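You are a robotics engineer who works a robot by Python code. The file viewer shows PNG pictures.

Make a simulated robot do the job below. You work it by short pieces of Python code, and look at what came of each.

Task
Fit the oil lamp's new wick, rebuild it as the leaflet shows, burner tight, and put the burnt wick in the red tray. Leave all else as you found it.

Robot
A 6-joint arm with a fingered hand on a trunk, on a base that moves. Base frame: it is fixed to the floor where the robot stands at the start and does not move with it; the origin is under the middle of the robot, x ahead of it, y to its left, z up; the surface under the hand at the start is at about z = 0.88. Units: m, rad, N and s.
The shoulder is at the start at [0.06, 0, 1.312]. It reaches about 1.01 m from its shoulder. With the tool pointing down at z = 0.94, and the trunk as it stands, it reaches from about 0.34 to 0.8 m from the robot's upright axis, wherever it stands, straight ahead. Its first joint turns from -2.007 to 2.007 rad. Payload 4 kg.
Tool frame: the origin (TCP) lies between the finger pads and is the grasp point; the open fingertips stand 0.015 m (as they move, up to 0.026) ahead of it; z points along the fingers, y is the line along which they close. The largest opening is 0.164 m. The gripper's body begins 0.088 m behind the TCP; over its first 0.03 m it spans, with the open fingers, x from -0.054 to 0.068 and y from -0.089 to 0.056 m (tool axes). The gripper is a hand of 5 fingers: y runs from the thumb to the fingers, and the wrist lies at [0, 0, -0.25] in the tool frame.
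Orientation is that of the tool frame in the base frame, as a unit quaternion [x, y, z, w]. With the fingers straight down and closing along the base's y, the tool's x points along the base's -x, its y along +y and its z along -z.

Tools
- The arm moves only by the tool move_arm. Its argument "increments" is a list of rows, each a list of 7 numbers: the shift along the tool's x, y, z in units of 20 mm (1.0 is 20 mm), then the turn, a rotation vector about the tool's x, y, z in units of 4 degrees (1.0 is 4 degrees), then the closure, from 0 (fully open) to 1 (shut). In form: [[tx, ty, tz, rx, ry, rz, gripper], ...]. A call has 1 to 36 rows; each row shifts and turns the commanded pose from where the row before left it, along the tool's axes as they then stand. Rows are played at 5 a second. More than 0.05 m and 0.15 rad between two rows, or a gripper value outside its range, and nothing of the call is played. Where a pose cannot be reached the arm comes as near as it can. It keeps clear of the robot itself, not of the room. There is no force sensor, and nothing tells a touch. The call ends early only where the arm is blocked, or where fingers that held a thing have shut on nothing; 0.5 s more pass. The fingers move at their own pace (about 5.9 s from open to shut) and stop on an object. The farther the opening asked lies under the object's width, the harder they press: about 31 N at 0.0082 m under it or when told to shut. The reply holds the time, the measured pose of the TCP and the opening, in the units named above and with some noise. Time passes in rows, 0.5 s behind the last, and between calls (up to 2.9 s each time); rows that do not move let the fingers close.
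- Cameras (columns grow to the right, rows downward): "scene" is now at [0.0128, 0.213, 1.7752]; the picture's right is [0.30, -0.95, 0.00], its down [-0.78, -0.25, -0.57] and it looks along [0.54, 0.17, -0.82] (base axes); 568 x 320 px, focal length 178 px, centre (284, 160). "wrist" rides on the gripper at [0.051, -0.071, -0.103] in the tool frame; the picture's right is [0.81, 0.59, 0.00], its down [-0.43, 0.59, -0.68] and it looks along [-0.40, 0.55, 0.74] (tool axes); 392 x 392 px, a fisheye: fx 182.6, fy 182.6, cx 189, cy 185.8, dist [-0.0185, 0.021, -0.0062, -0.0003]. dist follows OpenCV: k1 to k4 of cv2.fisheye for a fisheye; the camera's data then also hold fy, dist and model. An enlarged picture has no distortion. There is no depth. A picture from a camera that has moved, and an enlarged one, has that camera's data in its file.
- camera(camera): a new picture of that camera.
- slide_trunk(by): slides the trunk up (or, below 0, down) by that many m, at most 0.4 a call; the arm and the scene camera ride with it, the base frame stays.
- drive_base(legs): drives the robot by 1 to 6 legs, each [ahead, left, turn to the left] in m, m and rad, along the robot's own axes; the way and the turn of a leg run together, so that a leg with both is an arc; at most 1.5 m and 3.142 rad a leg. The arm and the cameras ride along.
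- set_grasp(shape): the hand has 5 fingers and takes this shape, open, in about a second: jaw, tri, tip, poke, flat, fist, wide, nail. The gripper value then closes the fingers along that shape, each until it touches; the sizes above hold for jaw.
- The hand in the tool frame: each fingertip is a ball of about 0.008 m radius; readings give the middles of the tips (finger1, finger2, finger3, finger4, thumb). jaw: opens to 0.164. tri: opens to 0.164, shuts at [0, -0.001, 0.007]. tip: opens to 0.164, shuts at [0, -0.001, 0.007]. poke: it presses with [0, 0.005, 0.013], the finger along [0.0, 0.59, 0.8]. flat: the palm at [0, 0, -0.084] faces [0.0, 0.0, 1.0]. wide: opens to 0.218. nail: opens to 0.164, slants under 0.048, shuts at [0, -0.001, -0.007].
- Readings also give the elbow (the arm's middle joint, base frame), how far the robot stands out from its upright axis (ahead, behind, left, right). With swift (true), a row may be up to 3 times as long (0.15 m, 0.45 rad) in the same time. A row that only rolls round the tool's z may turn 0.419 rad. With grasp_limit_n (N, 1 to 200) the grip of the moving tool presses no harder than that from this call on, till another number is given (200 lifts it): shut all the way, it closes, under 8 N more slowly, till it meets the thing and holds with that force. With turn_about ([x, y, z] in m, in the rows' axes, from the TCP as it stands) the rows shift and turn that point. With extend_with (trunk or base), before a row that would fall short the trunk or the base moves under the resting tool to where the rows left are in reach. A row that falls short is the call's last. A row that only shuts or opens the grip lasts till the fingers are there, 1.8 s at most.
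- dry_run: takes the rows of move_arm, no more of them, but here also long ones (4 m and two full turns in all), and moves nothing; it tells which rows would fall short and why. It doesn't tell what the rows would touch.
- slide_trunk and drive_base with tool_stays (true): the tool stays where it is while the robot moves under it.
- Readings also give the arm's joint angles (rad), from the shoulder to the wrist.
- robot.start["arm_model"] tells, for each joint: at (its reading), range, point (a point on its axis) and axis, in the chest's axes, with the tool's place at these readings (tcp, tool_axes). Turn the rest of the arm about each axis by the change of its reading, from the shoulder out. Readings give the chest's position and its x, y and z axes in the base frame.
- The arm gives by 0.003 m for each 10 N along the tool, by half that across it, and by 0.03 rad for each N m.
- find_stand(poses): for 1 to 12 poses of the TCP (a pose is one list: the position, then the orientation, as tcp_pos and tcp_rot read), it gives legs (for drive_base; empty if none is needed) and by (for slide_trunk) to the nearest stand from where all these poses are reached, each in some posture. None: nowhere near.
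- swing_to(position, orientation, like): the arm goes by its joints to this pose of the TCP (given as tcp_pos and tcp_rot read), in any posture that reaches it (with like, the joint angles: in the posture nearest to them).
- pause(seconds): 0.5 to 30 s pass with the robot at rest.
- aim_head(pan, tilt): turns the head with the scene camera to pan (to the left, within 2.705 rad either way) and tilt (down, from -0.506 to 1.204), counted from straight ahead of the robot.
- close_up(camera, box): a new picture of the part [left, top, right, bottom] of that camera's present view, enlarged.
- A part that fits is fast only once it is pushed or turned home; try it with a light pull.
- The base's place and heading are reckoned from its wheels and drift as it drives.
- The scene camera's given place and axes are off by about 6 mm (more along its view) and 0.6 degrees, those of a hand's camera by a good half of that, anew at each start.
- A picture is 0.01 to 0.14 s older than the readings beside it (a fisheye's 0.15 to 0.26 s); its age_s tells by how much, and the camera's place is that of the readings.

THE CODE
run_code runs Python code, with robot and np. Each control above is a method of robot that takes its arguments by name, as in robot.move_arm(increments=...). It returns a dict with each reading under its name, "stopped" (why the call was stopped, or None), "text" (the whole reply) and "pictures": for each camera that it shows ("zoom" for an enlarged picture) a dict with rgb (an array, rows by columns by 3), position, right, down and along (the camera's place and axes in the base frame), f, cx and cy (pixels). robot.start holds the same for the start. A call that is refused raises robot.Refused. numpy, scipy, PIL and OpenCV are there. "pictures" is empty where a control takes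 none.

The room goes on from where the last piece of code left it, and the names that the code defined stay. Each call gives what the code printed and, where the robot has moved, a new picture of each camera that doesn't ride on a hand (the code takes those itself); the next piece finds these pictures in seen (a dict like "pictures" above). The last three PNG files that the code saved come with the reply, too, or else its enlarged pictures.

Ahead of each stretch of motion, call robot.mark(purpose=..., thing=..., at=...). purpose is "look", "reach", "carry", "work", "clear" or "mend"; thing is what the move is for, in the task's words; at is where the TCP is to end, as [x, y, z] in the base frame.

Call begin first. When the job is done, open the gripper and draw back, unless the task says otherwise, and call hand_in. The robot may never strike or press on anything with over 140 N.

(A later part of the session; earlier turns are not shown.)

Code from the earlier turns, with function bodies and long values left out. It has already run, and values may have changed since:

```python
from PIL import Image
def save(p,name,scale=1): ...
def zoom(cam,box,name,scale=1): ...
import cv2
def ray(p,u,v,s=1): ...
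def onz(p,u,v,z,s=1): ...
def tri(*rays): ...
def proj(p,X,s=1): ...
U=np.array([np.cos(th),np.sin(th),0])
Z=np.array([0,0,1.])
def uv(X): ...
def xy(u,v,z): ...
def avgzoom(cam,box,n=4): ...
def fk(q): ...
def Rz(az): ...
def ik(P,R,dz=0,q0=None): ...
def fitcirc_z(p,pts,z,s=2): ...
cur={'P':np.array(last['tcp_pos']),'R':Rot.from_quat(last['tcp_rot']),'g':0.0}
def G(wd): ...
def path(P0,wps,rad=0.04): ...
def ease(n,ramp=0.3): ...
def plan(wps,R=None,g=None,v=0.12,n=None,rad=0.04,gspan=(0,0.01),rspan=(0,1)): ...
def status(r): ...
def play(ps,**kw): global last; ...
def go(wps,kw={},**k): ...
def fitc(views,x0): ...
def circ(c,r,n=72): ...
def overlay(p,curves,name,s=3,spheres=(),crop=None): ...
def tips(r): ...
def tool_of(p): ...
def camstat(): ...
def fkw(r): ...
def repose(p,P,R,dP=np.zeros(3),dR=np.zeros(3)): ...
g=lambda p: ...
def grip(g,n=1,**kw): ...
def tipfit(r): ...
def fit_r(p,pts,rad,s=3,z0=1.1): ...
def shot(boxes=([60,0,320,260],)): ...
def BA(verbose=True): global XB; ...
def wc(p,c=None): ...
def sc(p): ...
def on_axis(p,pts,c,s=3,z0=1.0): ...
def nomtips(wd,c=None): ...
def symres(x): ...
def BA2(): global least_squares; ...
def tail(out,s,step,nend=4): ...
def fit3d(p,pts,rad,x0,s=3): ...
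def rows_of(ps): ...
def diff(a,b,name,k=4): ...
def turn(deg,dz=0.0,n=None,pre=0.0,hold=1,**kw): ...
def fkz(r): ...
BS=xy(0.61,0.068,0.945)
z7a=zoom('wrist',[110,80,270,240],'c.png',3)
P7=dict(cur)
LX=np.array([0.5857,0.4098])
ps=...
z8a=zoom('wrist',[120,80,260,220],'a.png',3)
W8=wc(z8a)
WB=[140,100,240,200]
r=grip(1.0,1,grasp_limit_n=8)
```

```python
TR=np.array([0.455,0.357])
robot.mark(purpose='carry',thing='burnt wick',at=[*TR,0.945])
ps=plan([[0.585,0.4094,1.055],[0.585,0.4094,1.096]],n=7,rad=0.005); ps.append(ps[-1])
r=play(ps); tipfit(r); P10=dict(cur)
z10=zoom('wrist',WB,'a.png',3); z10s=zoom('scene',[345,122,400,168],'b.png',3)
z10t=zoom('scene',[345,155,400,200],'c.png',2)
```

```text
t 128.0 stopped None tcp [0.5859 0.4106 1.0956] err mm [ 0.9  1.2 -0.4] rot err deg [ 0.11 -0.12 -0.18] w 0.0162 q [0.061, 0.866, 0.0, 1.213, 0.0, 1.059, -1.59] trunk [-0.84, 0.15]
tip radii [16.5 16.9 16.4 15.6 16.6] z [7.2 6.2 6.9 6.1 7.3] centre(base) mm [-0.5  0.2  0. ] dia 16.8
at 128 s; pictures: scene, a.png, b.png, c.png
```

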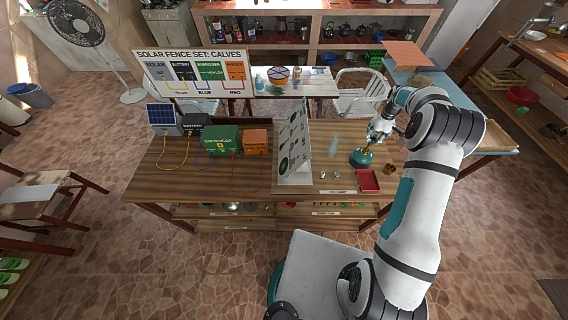

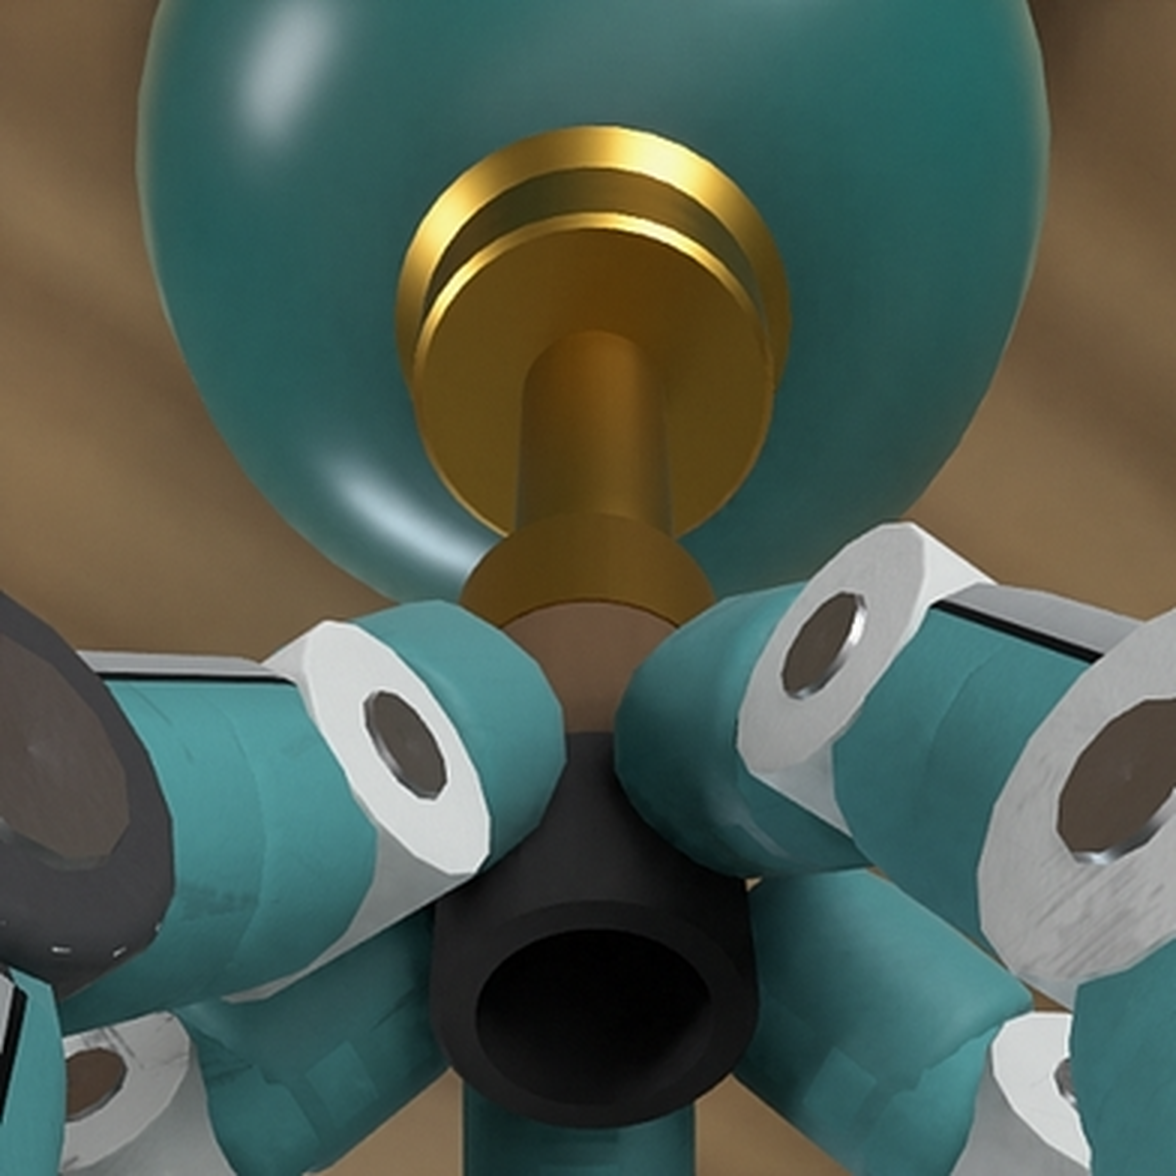

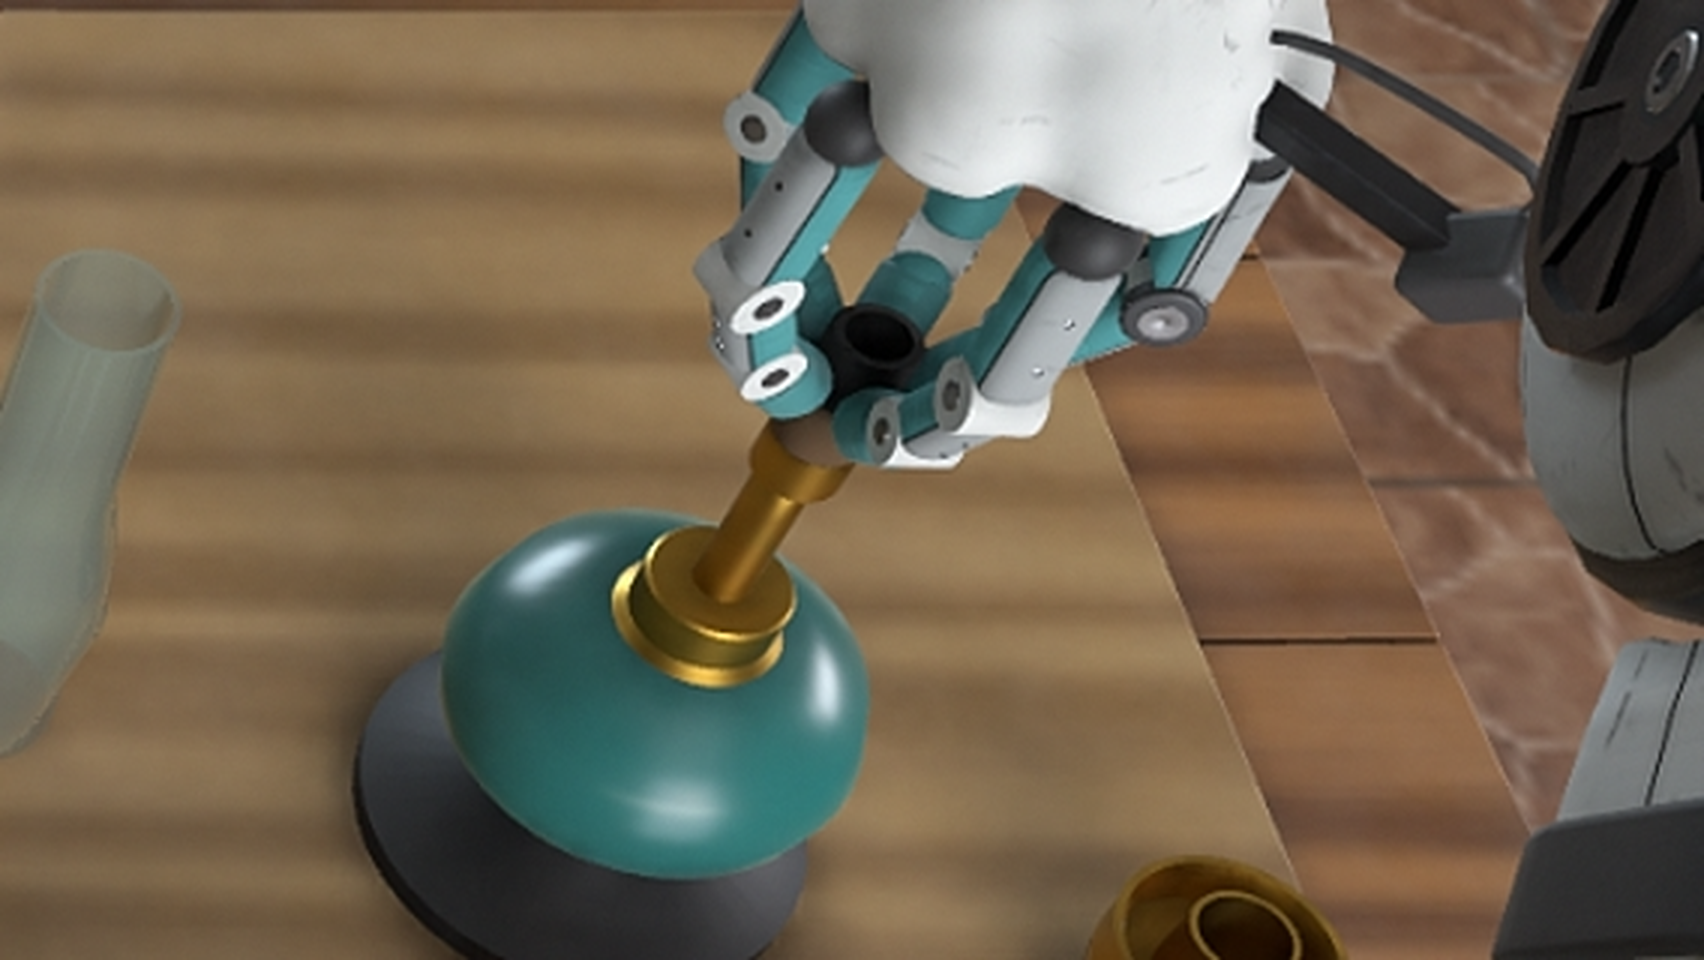

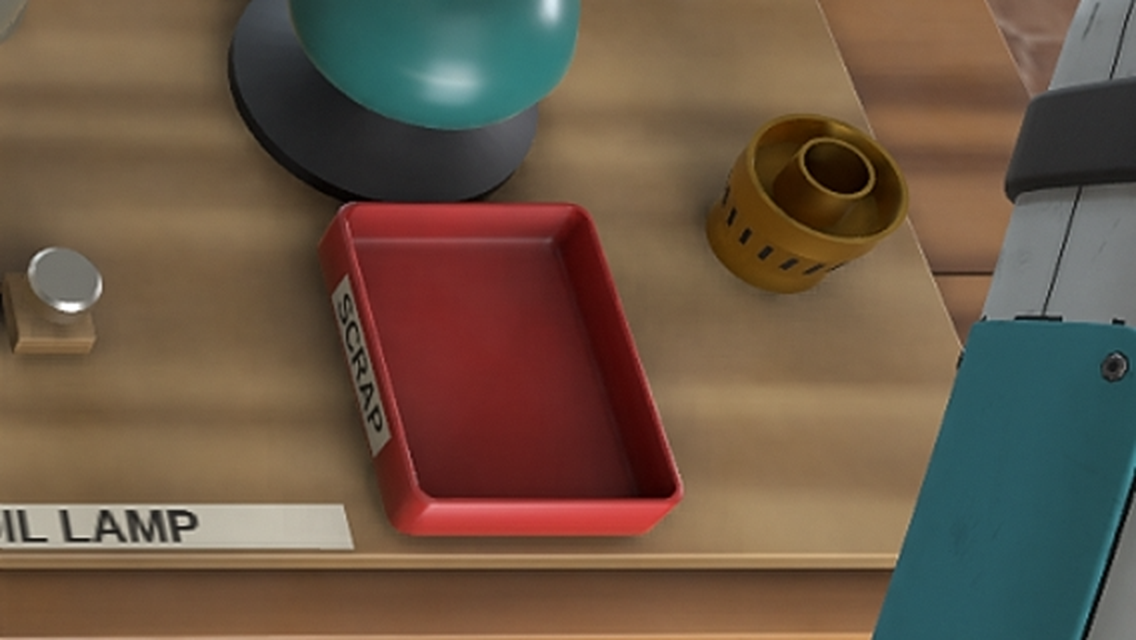

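```python
T_=sc(z10t); tc=np.mean([onz(T_,*p_,0.921,2) for p_ in [(340,202),(585,203),(688,497),(418,500)]],0); print(tc,uv(tc))
TR=(tc-0.012*U)[:2]
robot.mark(purpose='carry',thing='burnt wick',at=[*TR,0.9415])
ps=plan([[0.585,0.4094,1.135],[*TR,1.12],[*TR,0.948]],v=0.13,rad=[0.022,0.07])
ps+=[(np.array([*TR,z_]),cur['R'],1.0) for z_ in (0.9445,0.9415,0.9415)]
r=play(ps); _=camstat(); print(fkz(r)); tipfit(r)
z11=zoom('wrist',[100,60,280,240],'a.png',2); z11s=zoom('scene',[345,150,400,200],'b.png',2)
```

```text
[0.4577 0.3601 0.921 ] [0.5466 0.2011 0.921 ]
t 131.7 stopped None tcp [0.4475 0.3568 0.9415] err mm [1.2 0.4 0. ] rot err deg [ 0.11 -0.12 -0.18] w 0.0162 q [0.171, 0.845, 0.0, 1.745, 0.002, 0.548, -1.702] trunk [-0.84, 0.15]
cam-tcp [0.446  0.3569 0.9422] err mm [-0.3  0.5  0.7] rot [ 0.09 -0.1  -0.34]
[0.4466 0.3557 0.9421]
tip radii [15.5 17.  16.4 16.2 16.2] z [7.3 5.5 6.9 5.9 6.8] centre(base) mm [0.1 0.4 0. ] dia 16.5
at 132 s; pictures: scene, a.png, b.png
```

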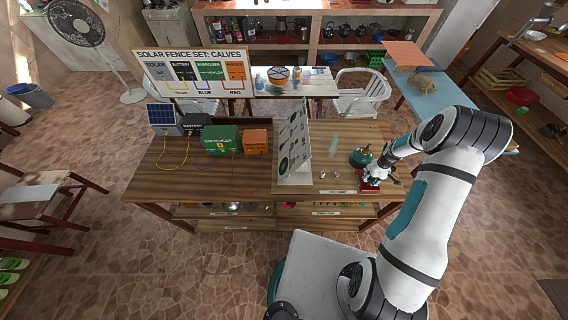

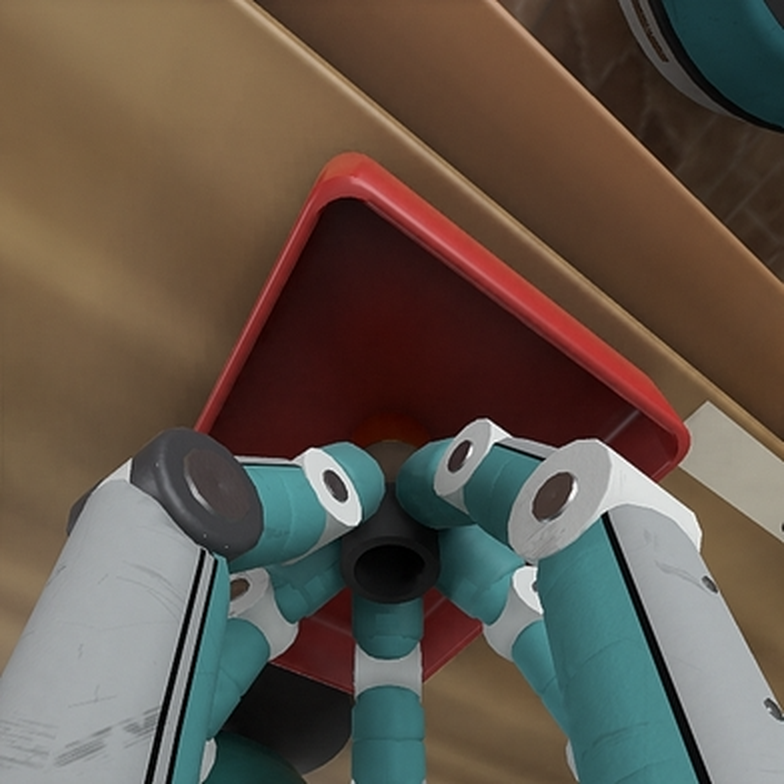

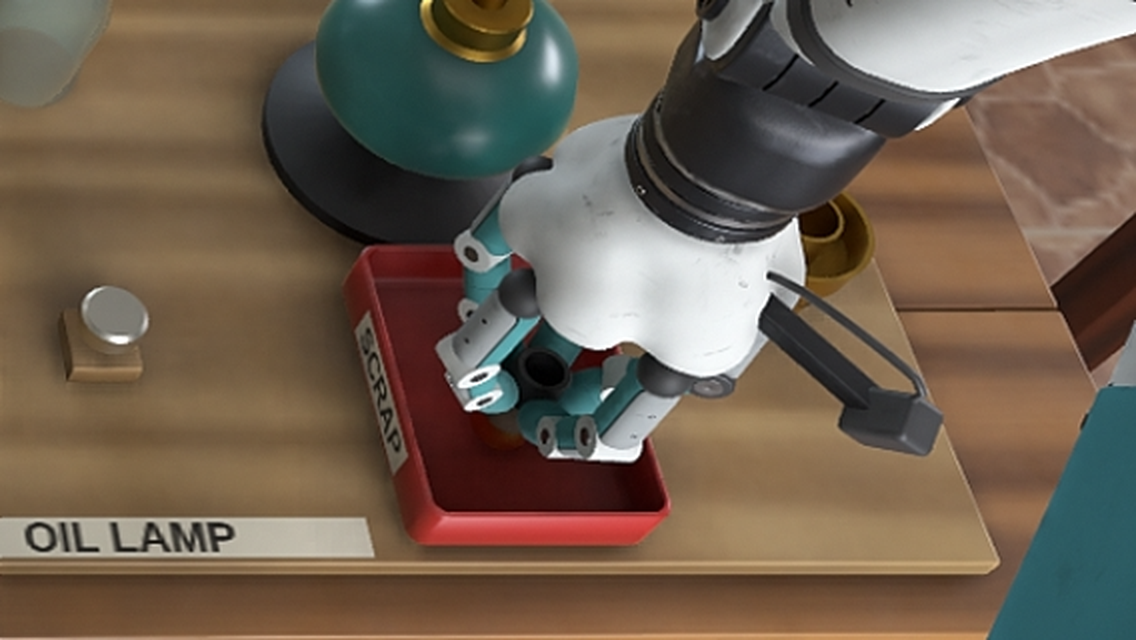

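```python
zz_=robot.close_up(camera='scene',box=[340,110,460,200])['pictures']['zoom']
Wp=cur['P']+[0,0,0.25]; a_=-0.171+0.0144; lat=np.array([-np.sin(a_),np.cos(a_),0])
overlay(sc(zz_),[circ(Wp-[0,0,0.08],0.04,40),np.array([Wp+lat*k for k in np.arange(-0.09,0.091,0.01)]),circ(Wp-[0,0,0.03],0.09,100)],'a.png',3)
```

```text
at 132 s; pictures: a.png
```

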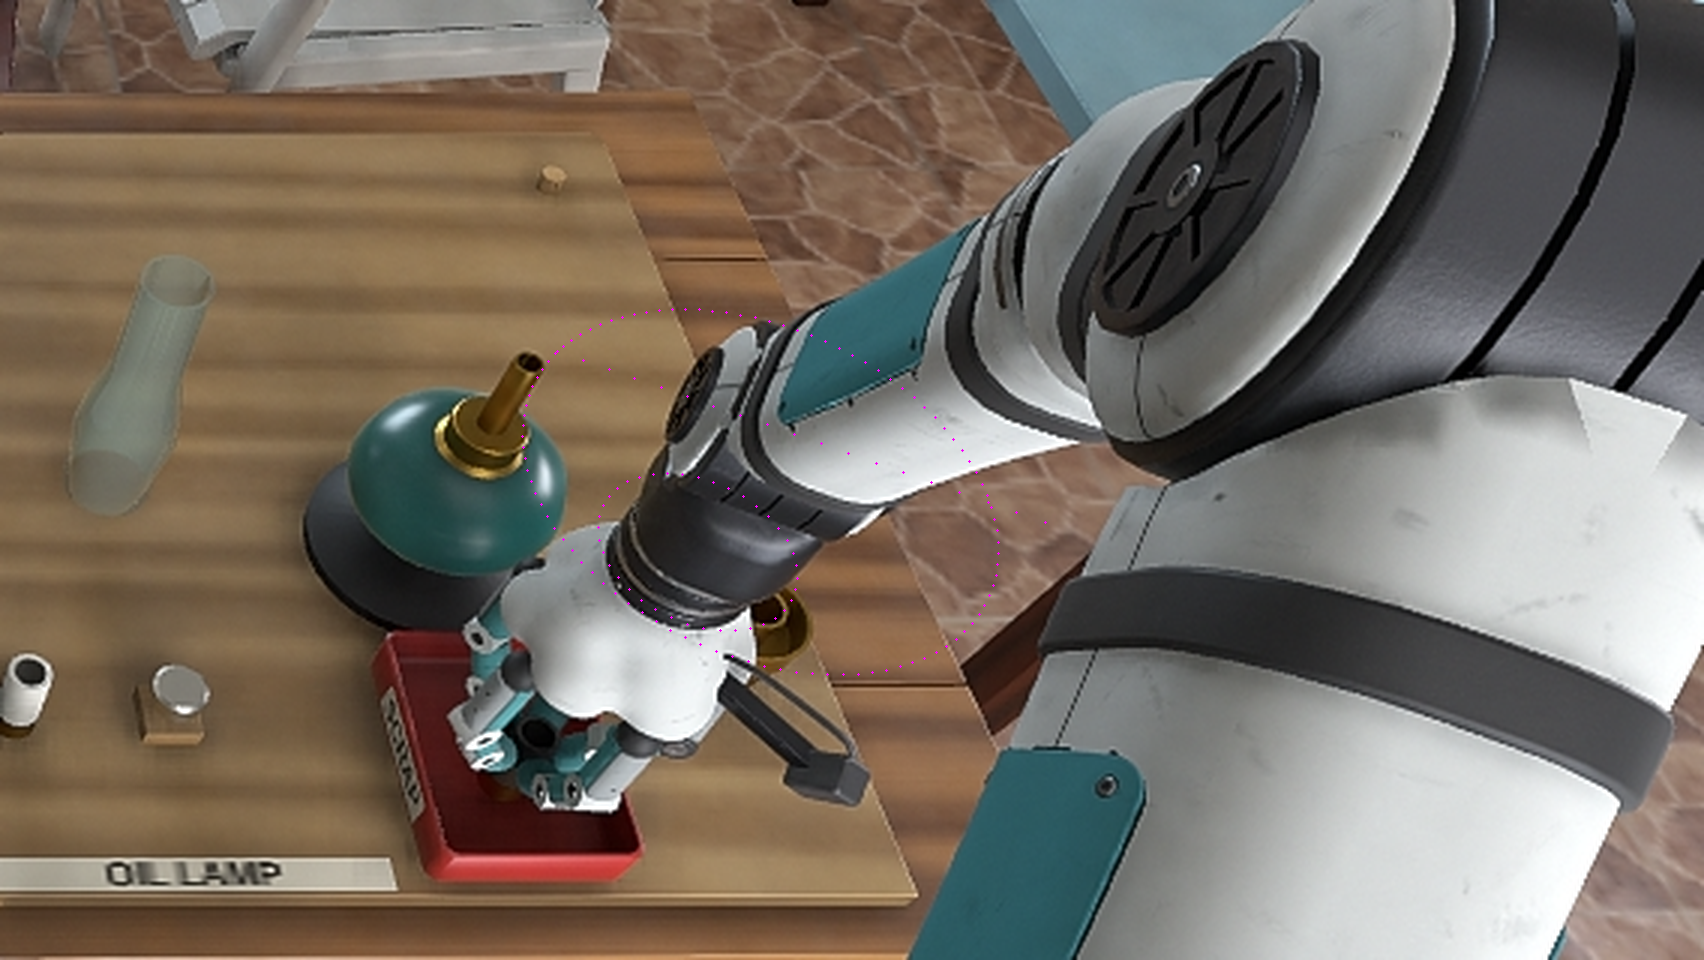

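```python
robot.mark(purpose='clear',thing='burnt wick',at=[*TR,1.0])
r=grip(G(0.04),1)
NW=np.array([0.4040,0.6003])
robot.mark(purpose='reach',thing='new wick',at=[*NW,0.939])
ps=plan([[*TR,1.01],[*NW,1.01],[*NW,0.975]],v=0.14,rad=[0.035,0.03]); ps.append(ps[-1])
r=play(ps); _=camstat(); P12=dict(cur)
z12=zoom('wrist',[120,80,260,220],'a.png',3); z12s=zoom('scene',[305,145,400,200],'b.png',2)
```

```text
t 133.0 stopped None tcp [0.4475 0.3568 0.9416] err mm [1.2 0.4 0.1] rot err deg [ 0.11 -0.12 -0.18] w 0.039 q [0.171, 0.845, 0.0, 1.745, 0.002, 0.548, -1.702] trunk [-0.84, 0.15]
t 135.8 stopped None tcp [0.4045 0.6017 0.9757] err mm [0.5 1.4 0.7] rot err deg [-0.12 -0.11 -0.41] w 0.0394 q [-0.304, 0.73, 0.0, 1.854, -0.002, 0.555, -1.223] trunk [-0.84, 0.15]
cam-tcp [0.4043 0.6013 0.9748] err mm [ 0.3  1.  -0.2] rot [ 0.1  -0.11 -0.29]
at 136 s; pictures: scene, a.png, b.png
```

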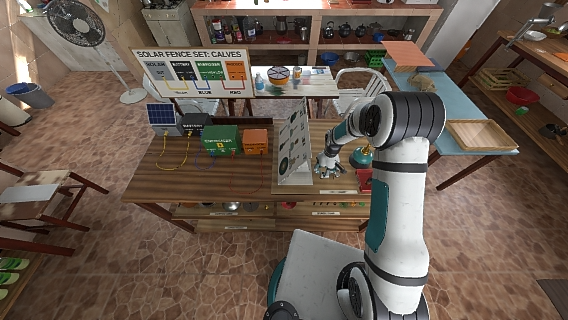

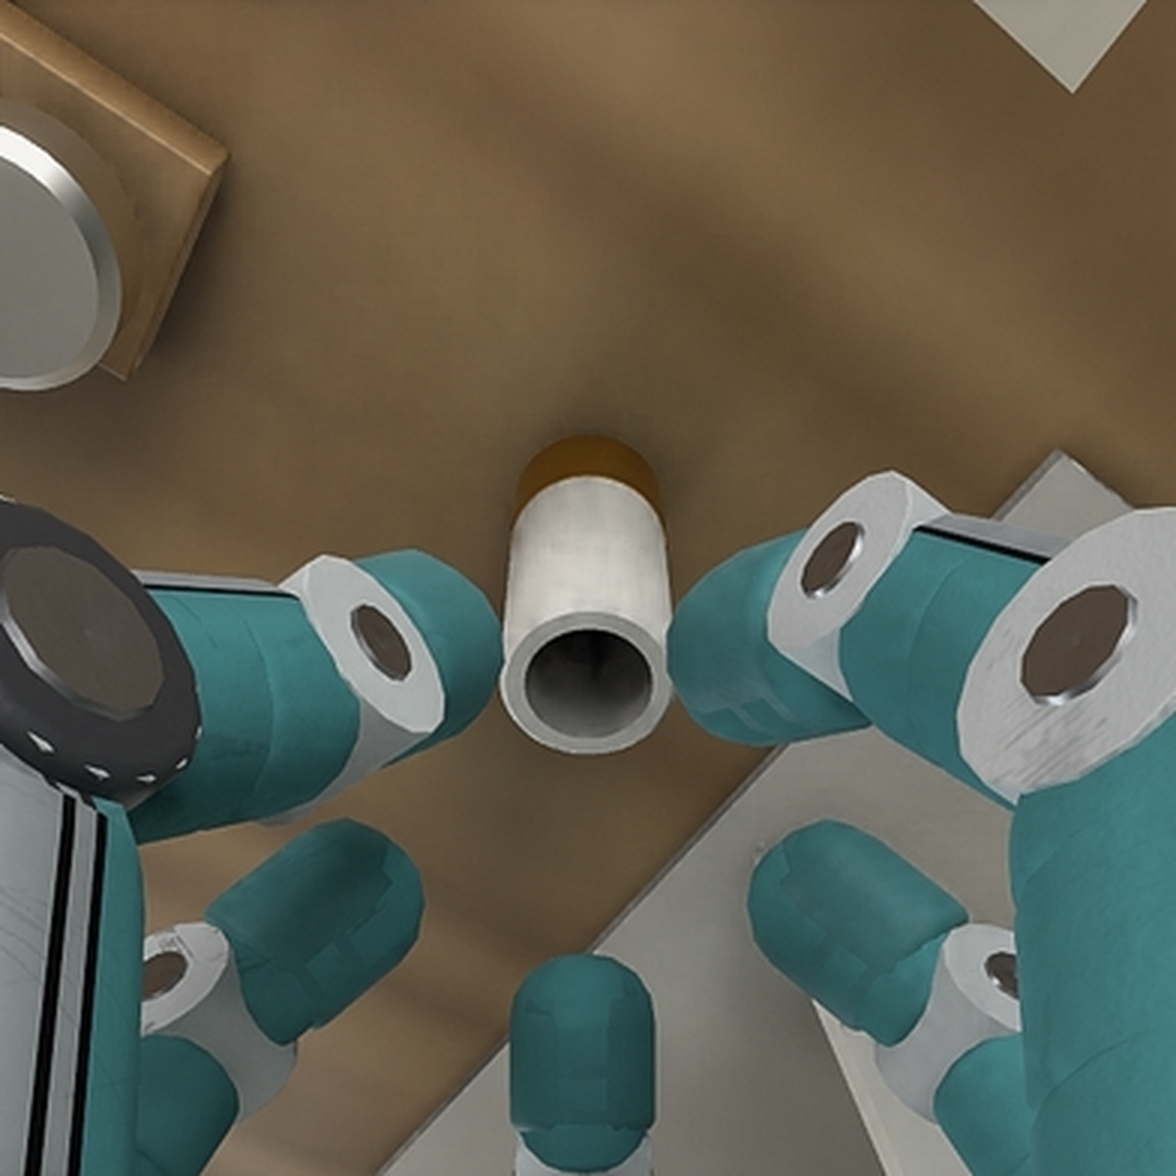

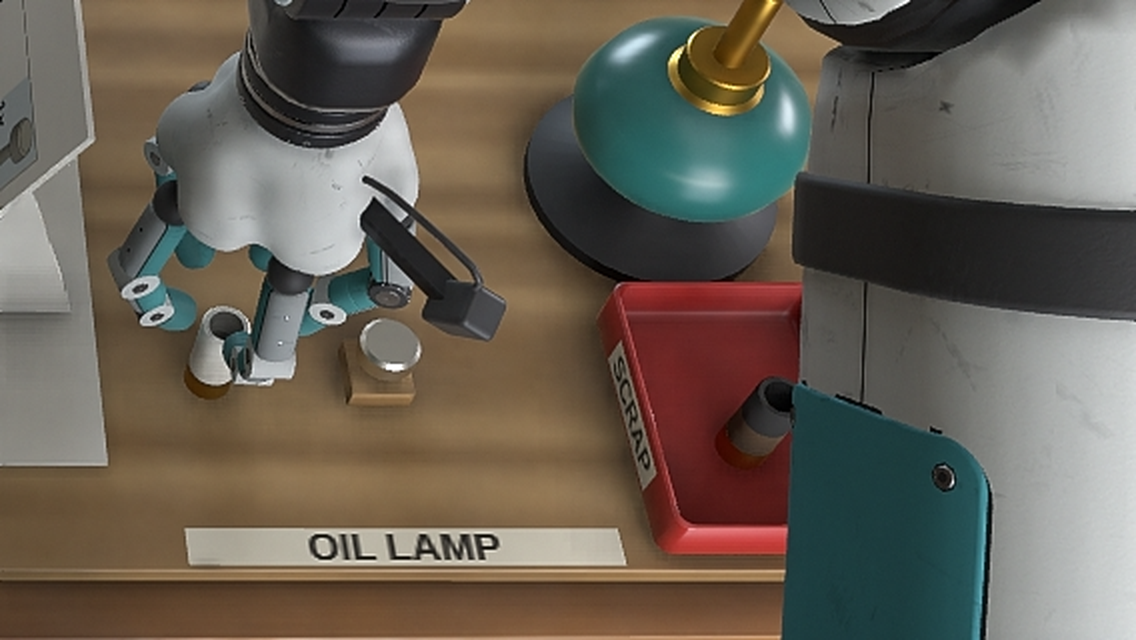

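```python
W12=wc(z12)
tp=[(501,685),(588,612),(675,685),(588,754)];bp=[(517,495),(537,457),(589,434),(641,457),(662,495)]
for zz in (0.941,0.9425,0.944): print(zz,fitcirc_z(W12,tp,zz,3)[0],fitcirc_z(W12,bp,zz-0.0514,3)[0])
print(onz(W12,1060,450,0.8959,3),onz(W12,1072,92,0.8942,3),'expected plate .343 .6365 lab .3229 .5946')
bp8=[(510,505),(531,464),(584,442),(637,464),(658,505)]
print(fitcirc_z(W8,bp8,1.0033,3)[0])
```

```text
0.941 [0.4028 0.5995 0.0107] [0.4028 0.6001 0.0113]
0.9425 [0.4022 0.5988 0.0106] [0.4024 0.5995 0.0113]
0.944 [0.4016 0.598  0.0105] [0.4019 0.599  0.0112]
[0.3412 0.6325 0.8959] [0.3217 0.5916 0.8942] expected plate .343 .6365 lab .3229 .5946
[0.5849 0.4088 0.0114]
at 136 s; pictures: none, as the robot has not moved
```

```python
ps=plan([[0.4026,0.5992,0.935]],g=G(0.031),n=6); ps.append(ps[-1])
r=play(ps); P13=dict(cur)
z13=robot.close_up(camera='wrist',box=[130,110,250,230])['pictures']['zoom']
overlay(wc(z13),[circ([*cur['P'][:2],0.941],0.0107,40),circ([*cur['P'][:2],0.941-0.0514],0.0113,40)],'a.png',3)
```

```text
t 137.2 stopped None tcp [0.4027 0.5993 0.9356] err mm [0.1 0.1 0.6] rot err deg [-0.12 -0.11 -0.18] w 0.0311 q [-0.302, 0.819, 0.0, 1.833, 0.0, 0.489, -1.229] trunk [-0.84, 0.15]
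at 137 s; pictures: scene, a.png
```

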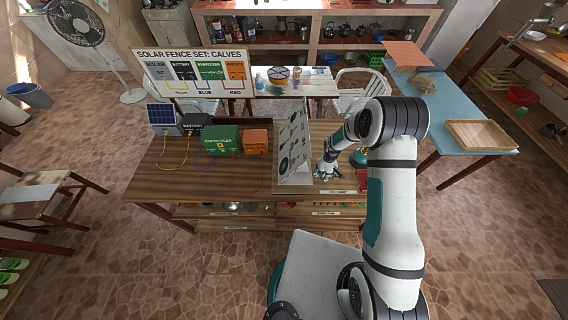

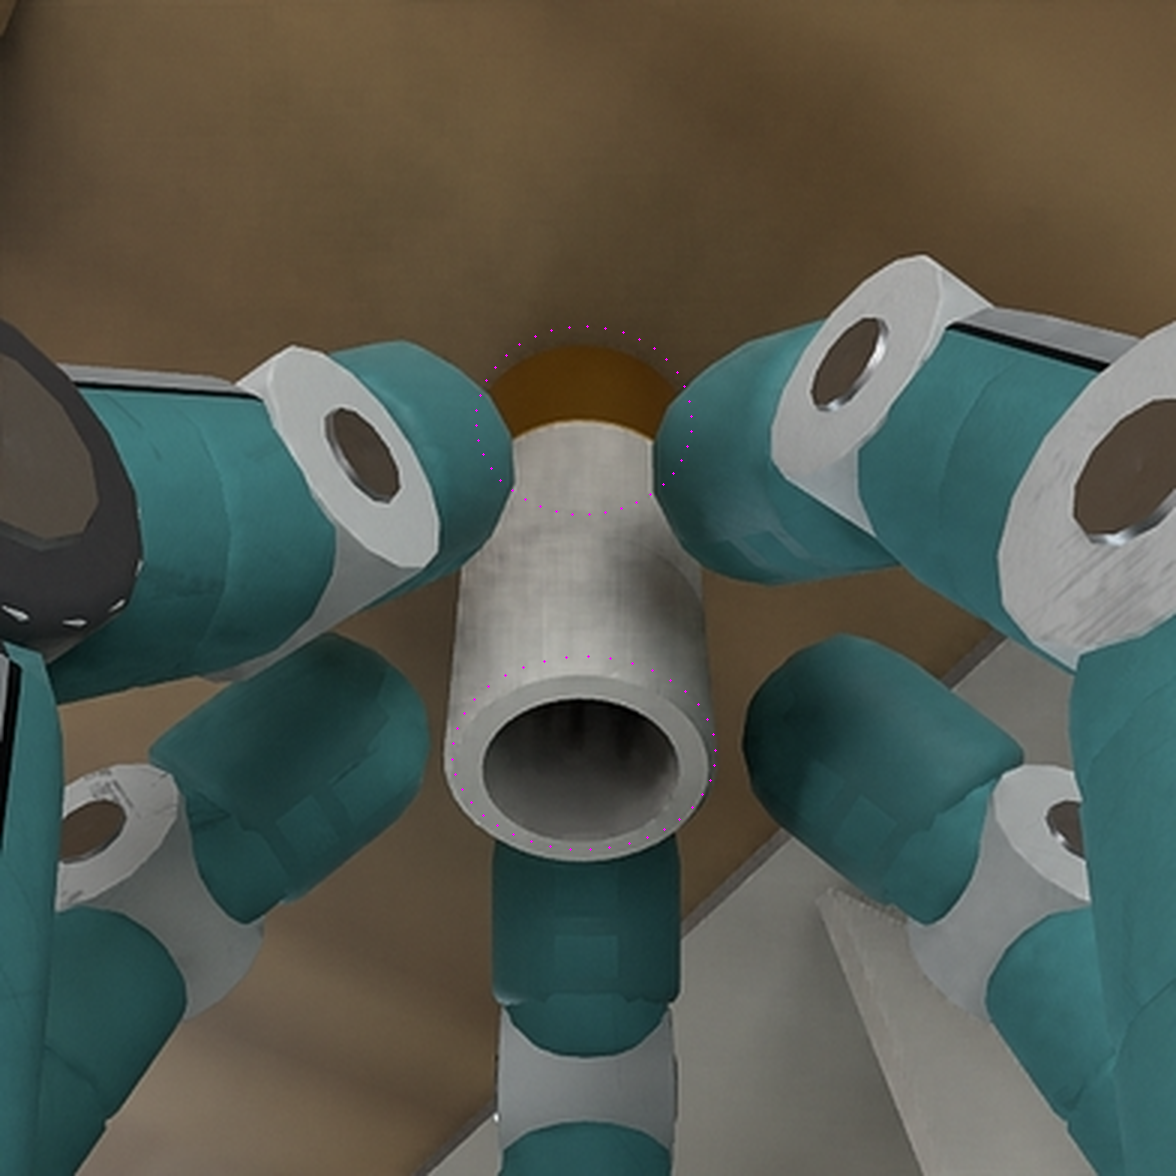

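```python
r=grip(1.0,1,grasp_limit_n=8); tipfit(r)
z14=robot.close_up(camera='wrist',box=[130,110,250,230])['pictures']['zoom']
overlay(wc(z14),[circ([*cur['P'][:2],0.941],0.0107,40),circ([*cur['P'][:2],0.941-0.0514],0.0113,40)],'a.png',3)
```

```text
t 138.5 stopped None tcp [0.4027 0.5993 0.9358] err mm [0.1 0.1 0.8] rot err deg [-0.   -0.23 -0.18] w 0.0175 q [-0.302, 0.817, 0.0, 1.833, 0.0, 0.489, -1.227] trunk [-0.84, 0.15]
tip radii [15.5 16.1 17.6 16.8 16.1] z [7.5 6.3 7.9 6.9 6.9] centre(base) mm [0.8 0.5 0. ] dia 16.9
at 139 s; pictures: scene, a.png
```

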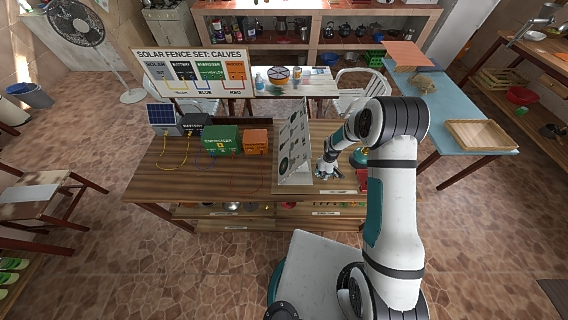

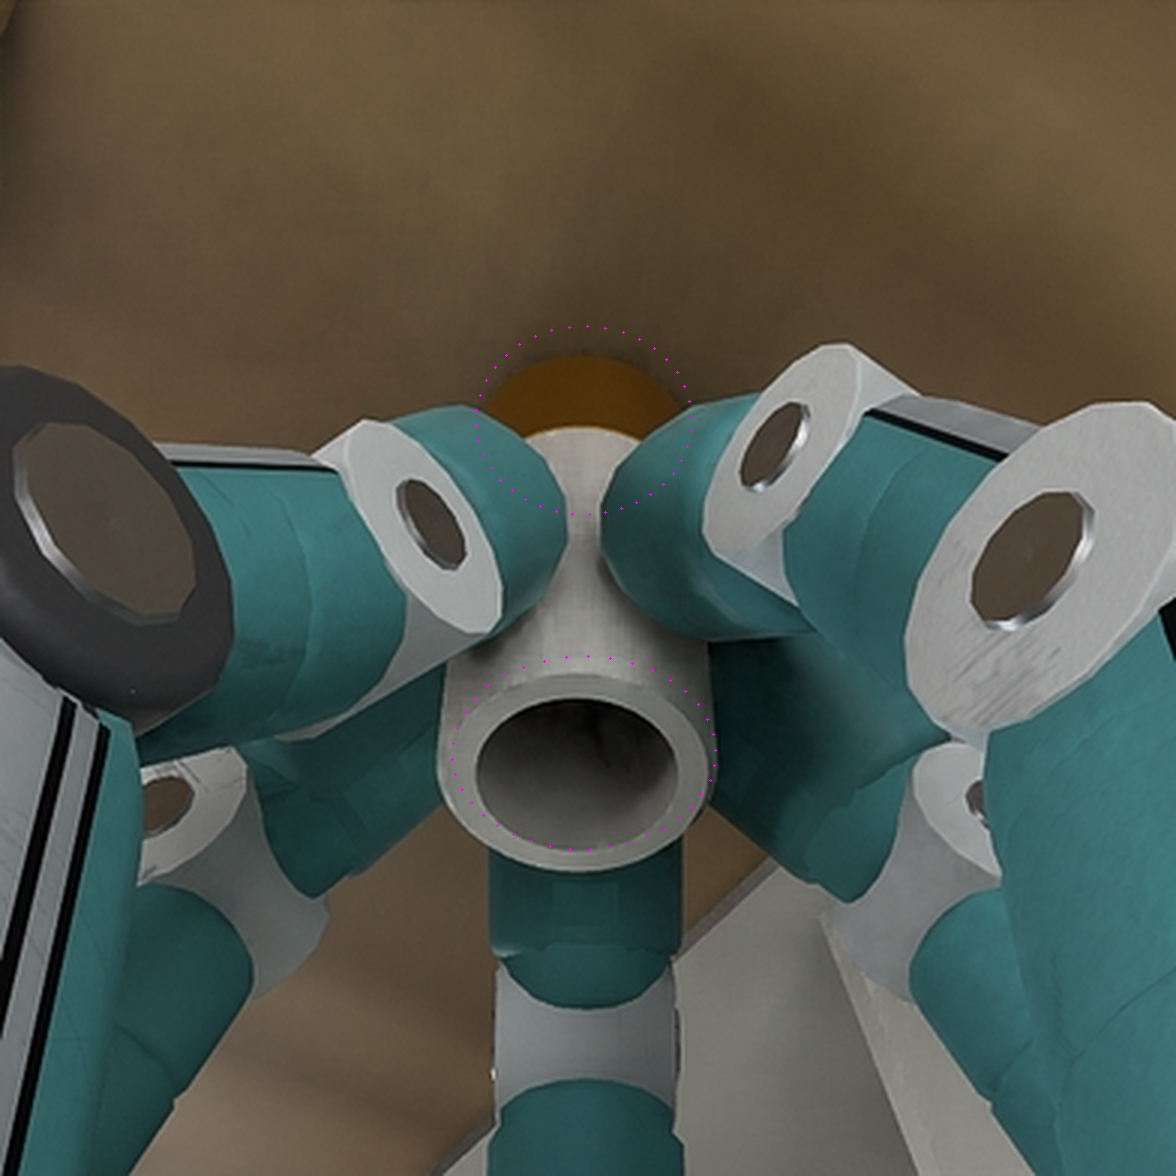

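```python
robot.mark(purpose='carry',thing='new wick',at=[0.585,0.4094,1.046])
ps=plan([[0.4026,0.5992,1.125],[0.585,0.409,1.14],[0.585,0.409,1.104]],v=0.15,rad=[0.11,0.03]); ps.append(ps[-1])
r=play(ps); tipfit(r); P15=dict(cur)
z15=zoom('wrist',[140,105,240,205],'a.png',3); z15s=avgzoom('scene',[345,122,400,168],3); save(z15s,'b.png',3)
```

```text
t 141.9 stopped None tcp [0.5839 0.4098 1.1052] err mm [-1.1  0.8  1.2] rot err deg [-0.   -0.11 -0.18] w 0.0175 q [0.061, 0.853, 0.0, 1.213, 0.0, 1.073, -1.59] trunk [-0.84, 0.15]
tip radii [15.5 16.1 16.9 16.8 17.2] z [7.5 6.3 7.  6.9 6.2] centre(base) mm [ 0.7 -0.2  0. ] dia 17.0
at 142 s; pictures: scene, a.png, b.png
```

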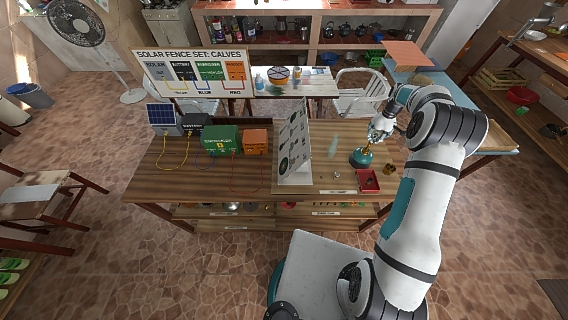

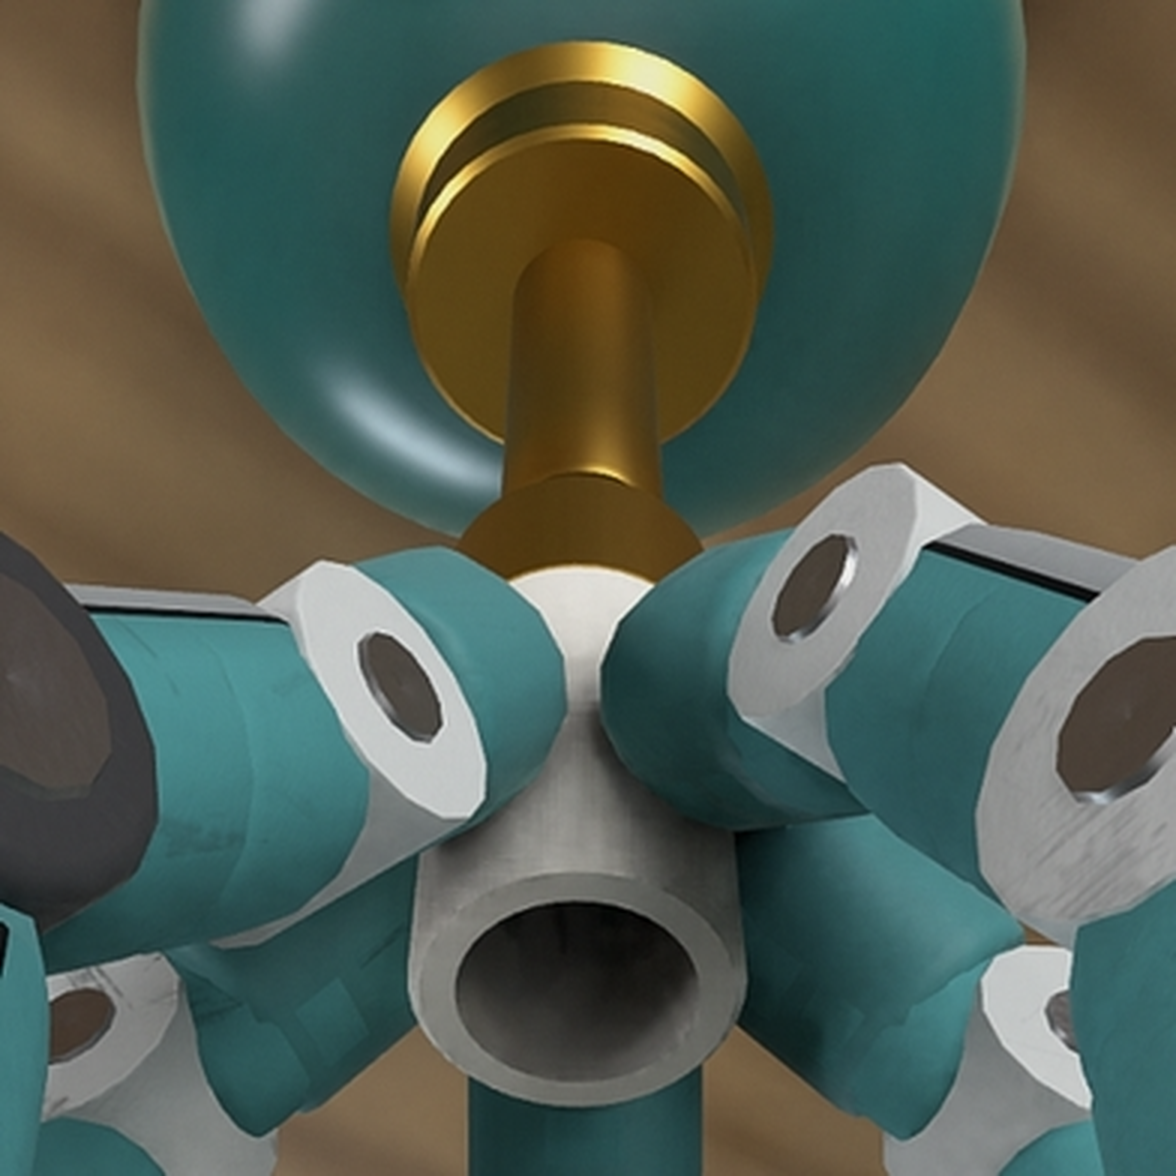

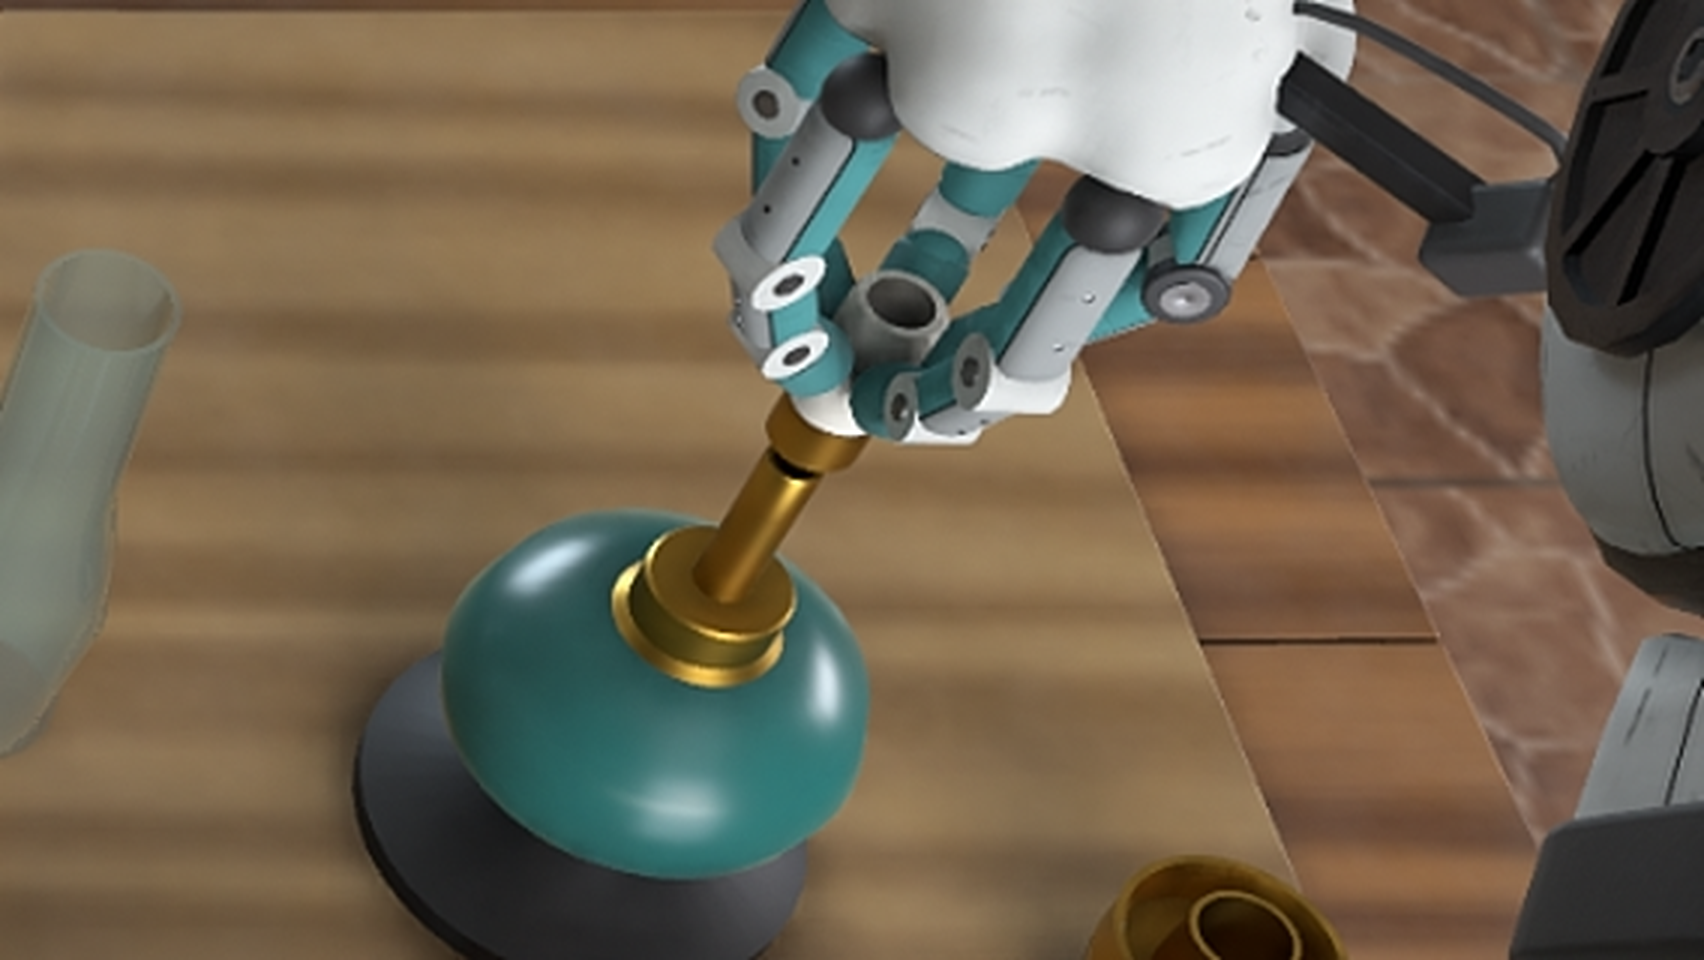

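```python
def rect_view(p,c,z0,z1,half=0.025,res=0.0001):
    d=np.array([c[0],c[1],0])-p['position']*[1,1,0];d/=np.linalg.norm(d);lat=np.array([d[1],-d[0],0])
    a=np.arange(-half,half,res);zs_=np.arange(z1,z0,-res)
    X=np.array([c[0],c[1],0])+a[None,:,None]*lat+zs_[:,None,None]*Z-p['position']
    u=p['cx']+p['f']*(X@p['right'])/(X@p['along']);v=p['cy']+p['f']*(X@p['down'])/(X@p['along'])
    im=cv2.remap(p['rgb'],u.astype(np.float32),v.astype(np.float32),cv2.INTER_CUBIC);return im,lat
ims=[]
for p_ in (z10s,z15s):
    im,lat=rect_view(sc(p_),[0.586,0.4101],0.99,1.13,res=0.000125)
    for k in (-0.0113,-0.0072,0.0072,0.0113): im[::8,int(round((k+0.025)/0.000125))]=(255,0,255)
    ims.append(im)
Image.fromarray(np.hstack(ims)).save('a.png'); print(lat)
W15=wc(z15)
print('neck',fitcirc_z(W15,[(407,285),(583,124),(758,285),(455,412),(712,412)],1.0033,3))
print('top',fit_r(W15,[(409,990),(577,871),(746,990),(577,1108)],0.0107,3,1.11))
for zz in (1.061,1.063,1.065): print(zz,fitcirc_z(W15,[(459,548),(500,500),(581,474),(662,500),(703,548)],zz,3))
```

```text
[-0.3158 -0.9488  0.    ]
neck (array([0.586 , 0.4102, 0.0191]), 7.625359359049161e-05)
top (array([0.5837, 0.4067, 1.1158]), 0.00015)
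1.061 (array([0.586 , 0.41  , 0.0112]), 4.754085859973494e-05)
1.063 (array([0.5853, 0.409 , 0.0111]), 4.6886125097892905e-05)
1.065 (array([0.5845, 0.408 , 0.0109]), 4.6231391596027264e-05)
at 142 s; pictures: a.png
```

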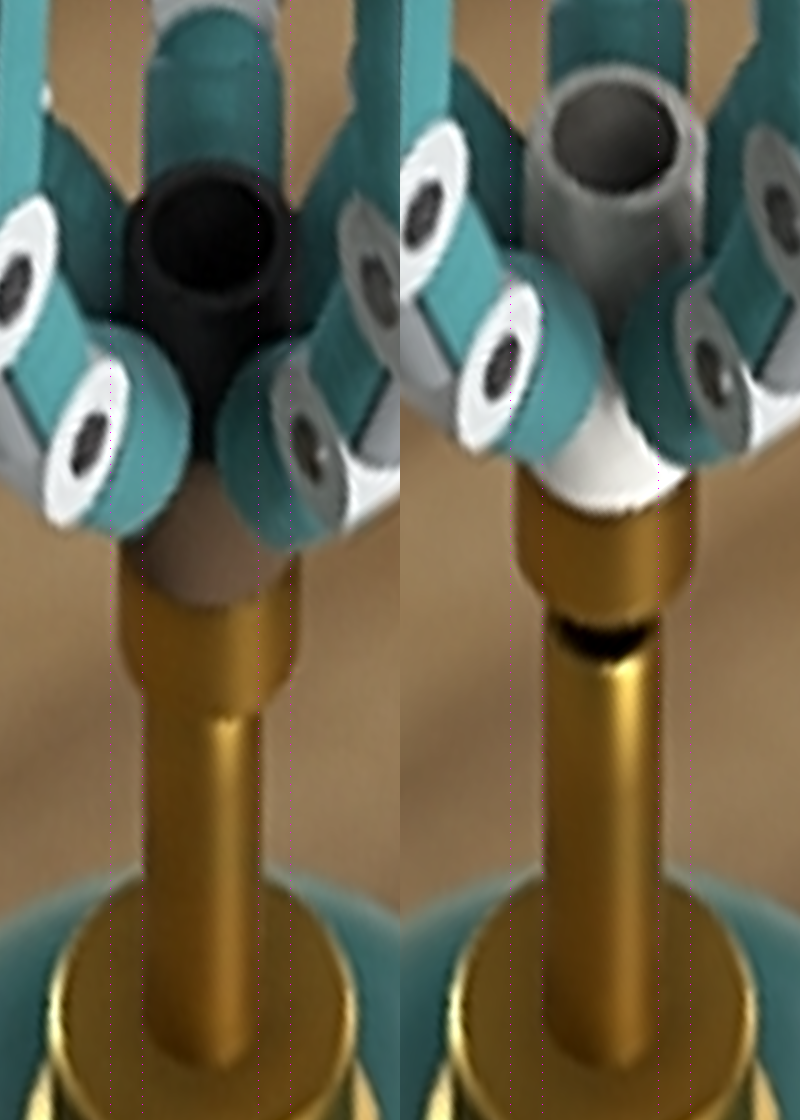

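```python
ps=[(np.array([0.585,0.4092,z_]),cur['R'],1.0) for z_ in (1.102,1.099,1.096,1.093,1.090,1.088,1.088)]
r=play(ps); tipfit(r); _=camstat()
z16=zoom('wrist',[140,105,240,205],'a.png',2); z16s=avgzoom('scene',[345,122,400,168],2)
def rv(ps_,name,z0=0.99,z1=1.13,ks=(-0.0113,-0.0072,0.0072,0.0113),half=0.025):
    ims=[]
    for p_ in ps_:
        im,lat=rect_view(sc(p_),[0.5858,0.4096],z0,z1,half=half,res=0.000125)
        for k in ks: im[::8,int(round((k+half)/0.000125))]=(255,0,255)
        ims.append(im)
    Image.fromarray(np.hstack(ims)).save(name)
rv([z15s,z16s],'b.png')
```

```text
t 143.4 stopped None tcp [0.5856 0.4106 1.0897] err mm [0.6 1.4 1.7] rot err deg [-0.   -0.11 -0.18] w 0.0175 q [0.061, 0.88, 0.0, 1.211, 0.0, 1.049, -1.59] trunk [-0.84, 0.15]
tip radii [16.6 16.1 16.9 16.8 17.2] z [7.  6.3 7.  6.9 6.2] centre(base) mm [ 0.2 -0.3  0. ] dia 17.4
cam-tcp [0.5856 0.4099 1.0899] err mm [0.6 0.7 1.9] rot [-0.03 -0.06 -0.28]
at 143 s; pictures: scene, a.png, b.png
```

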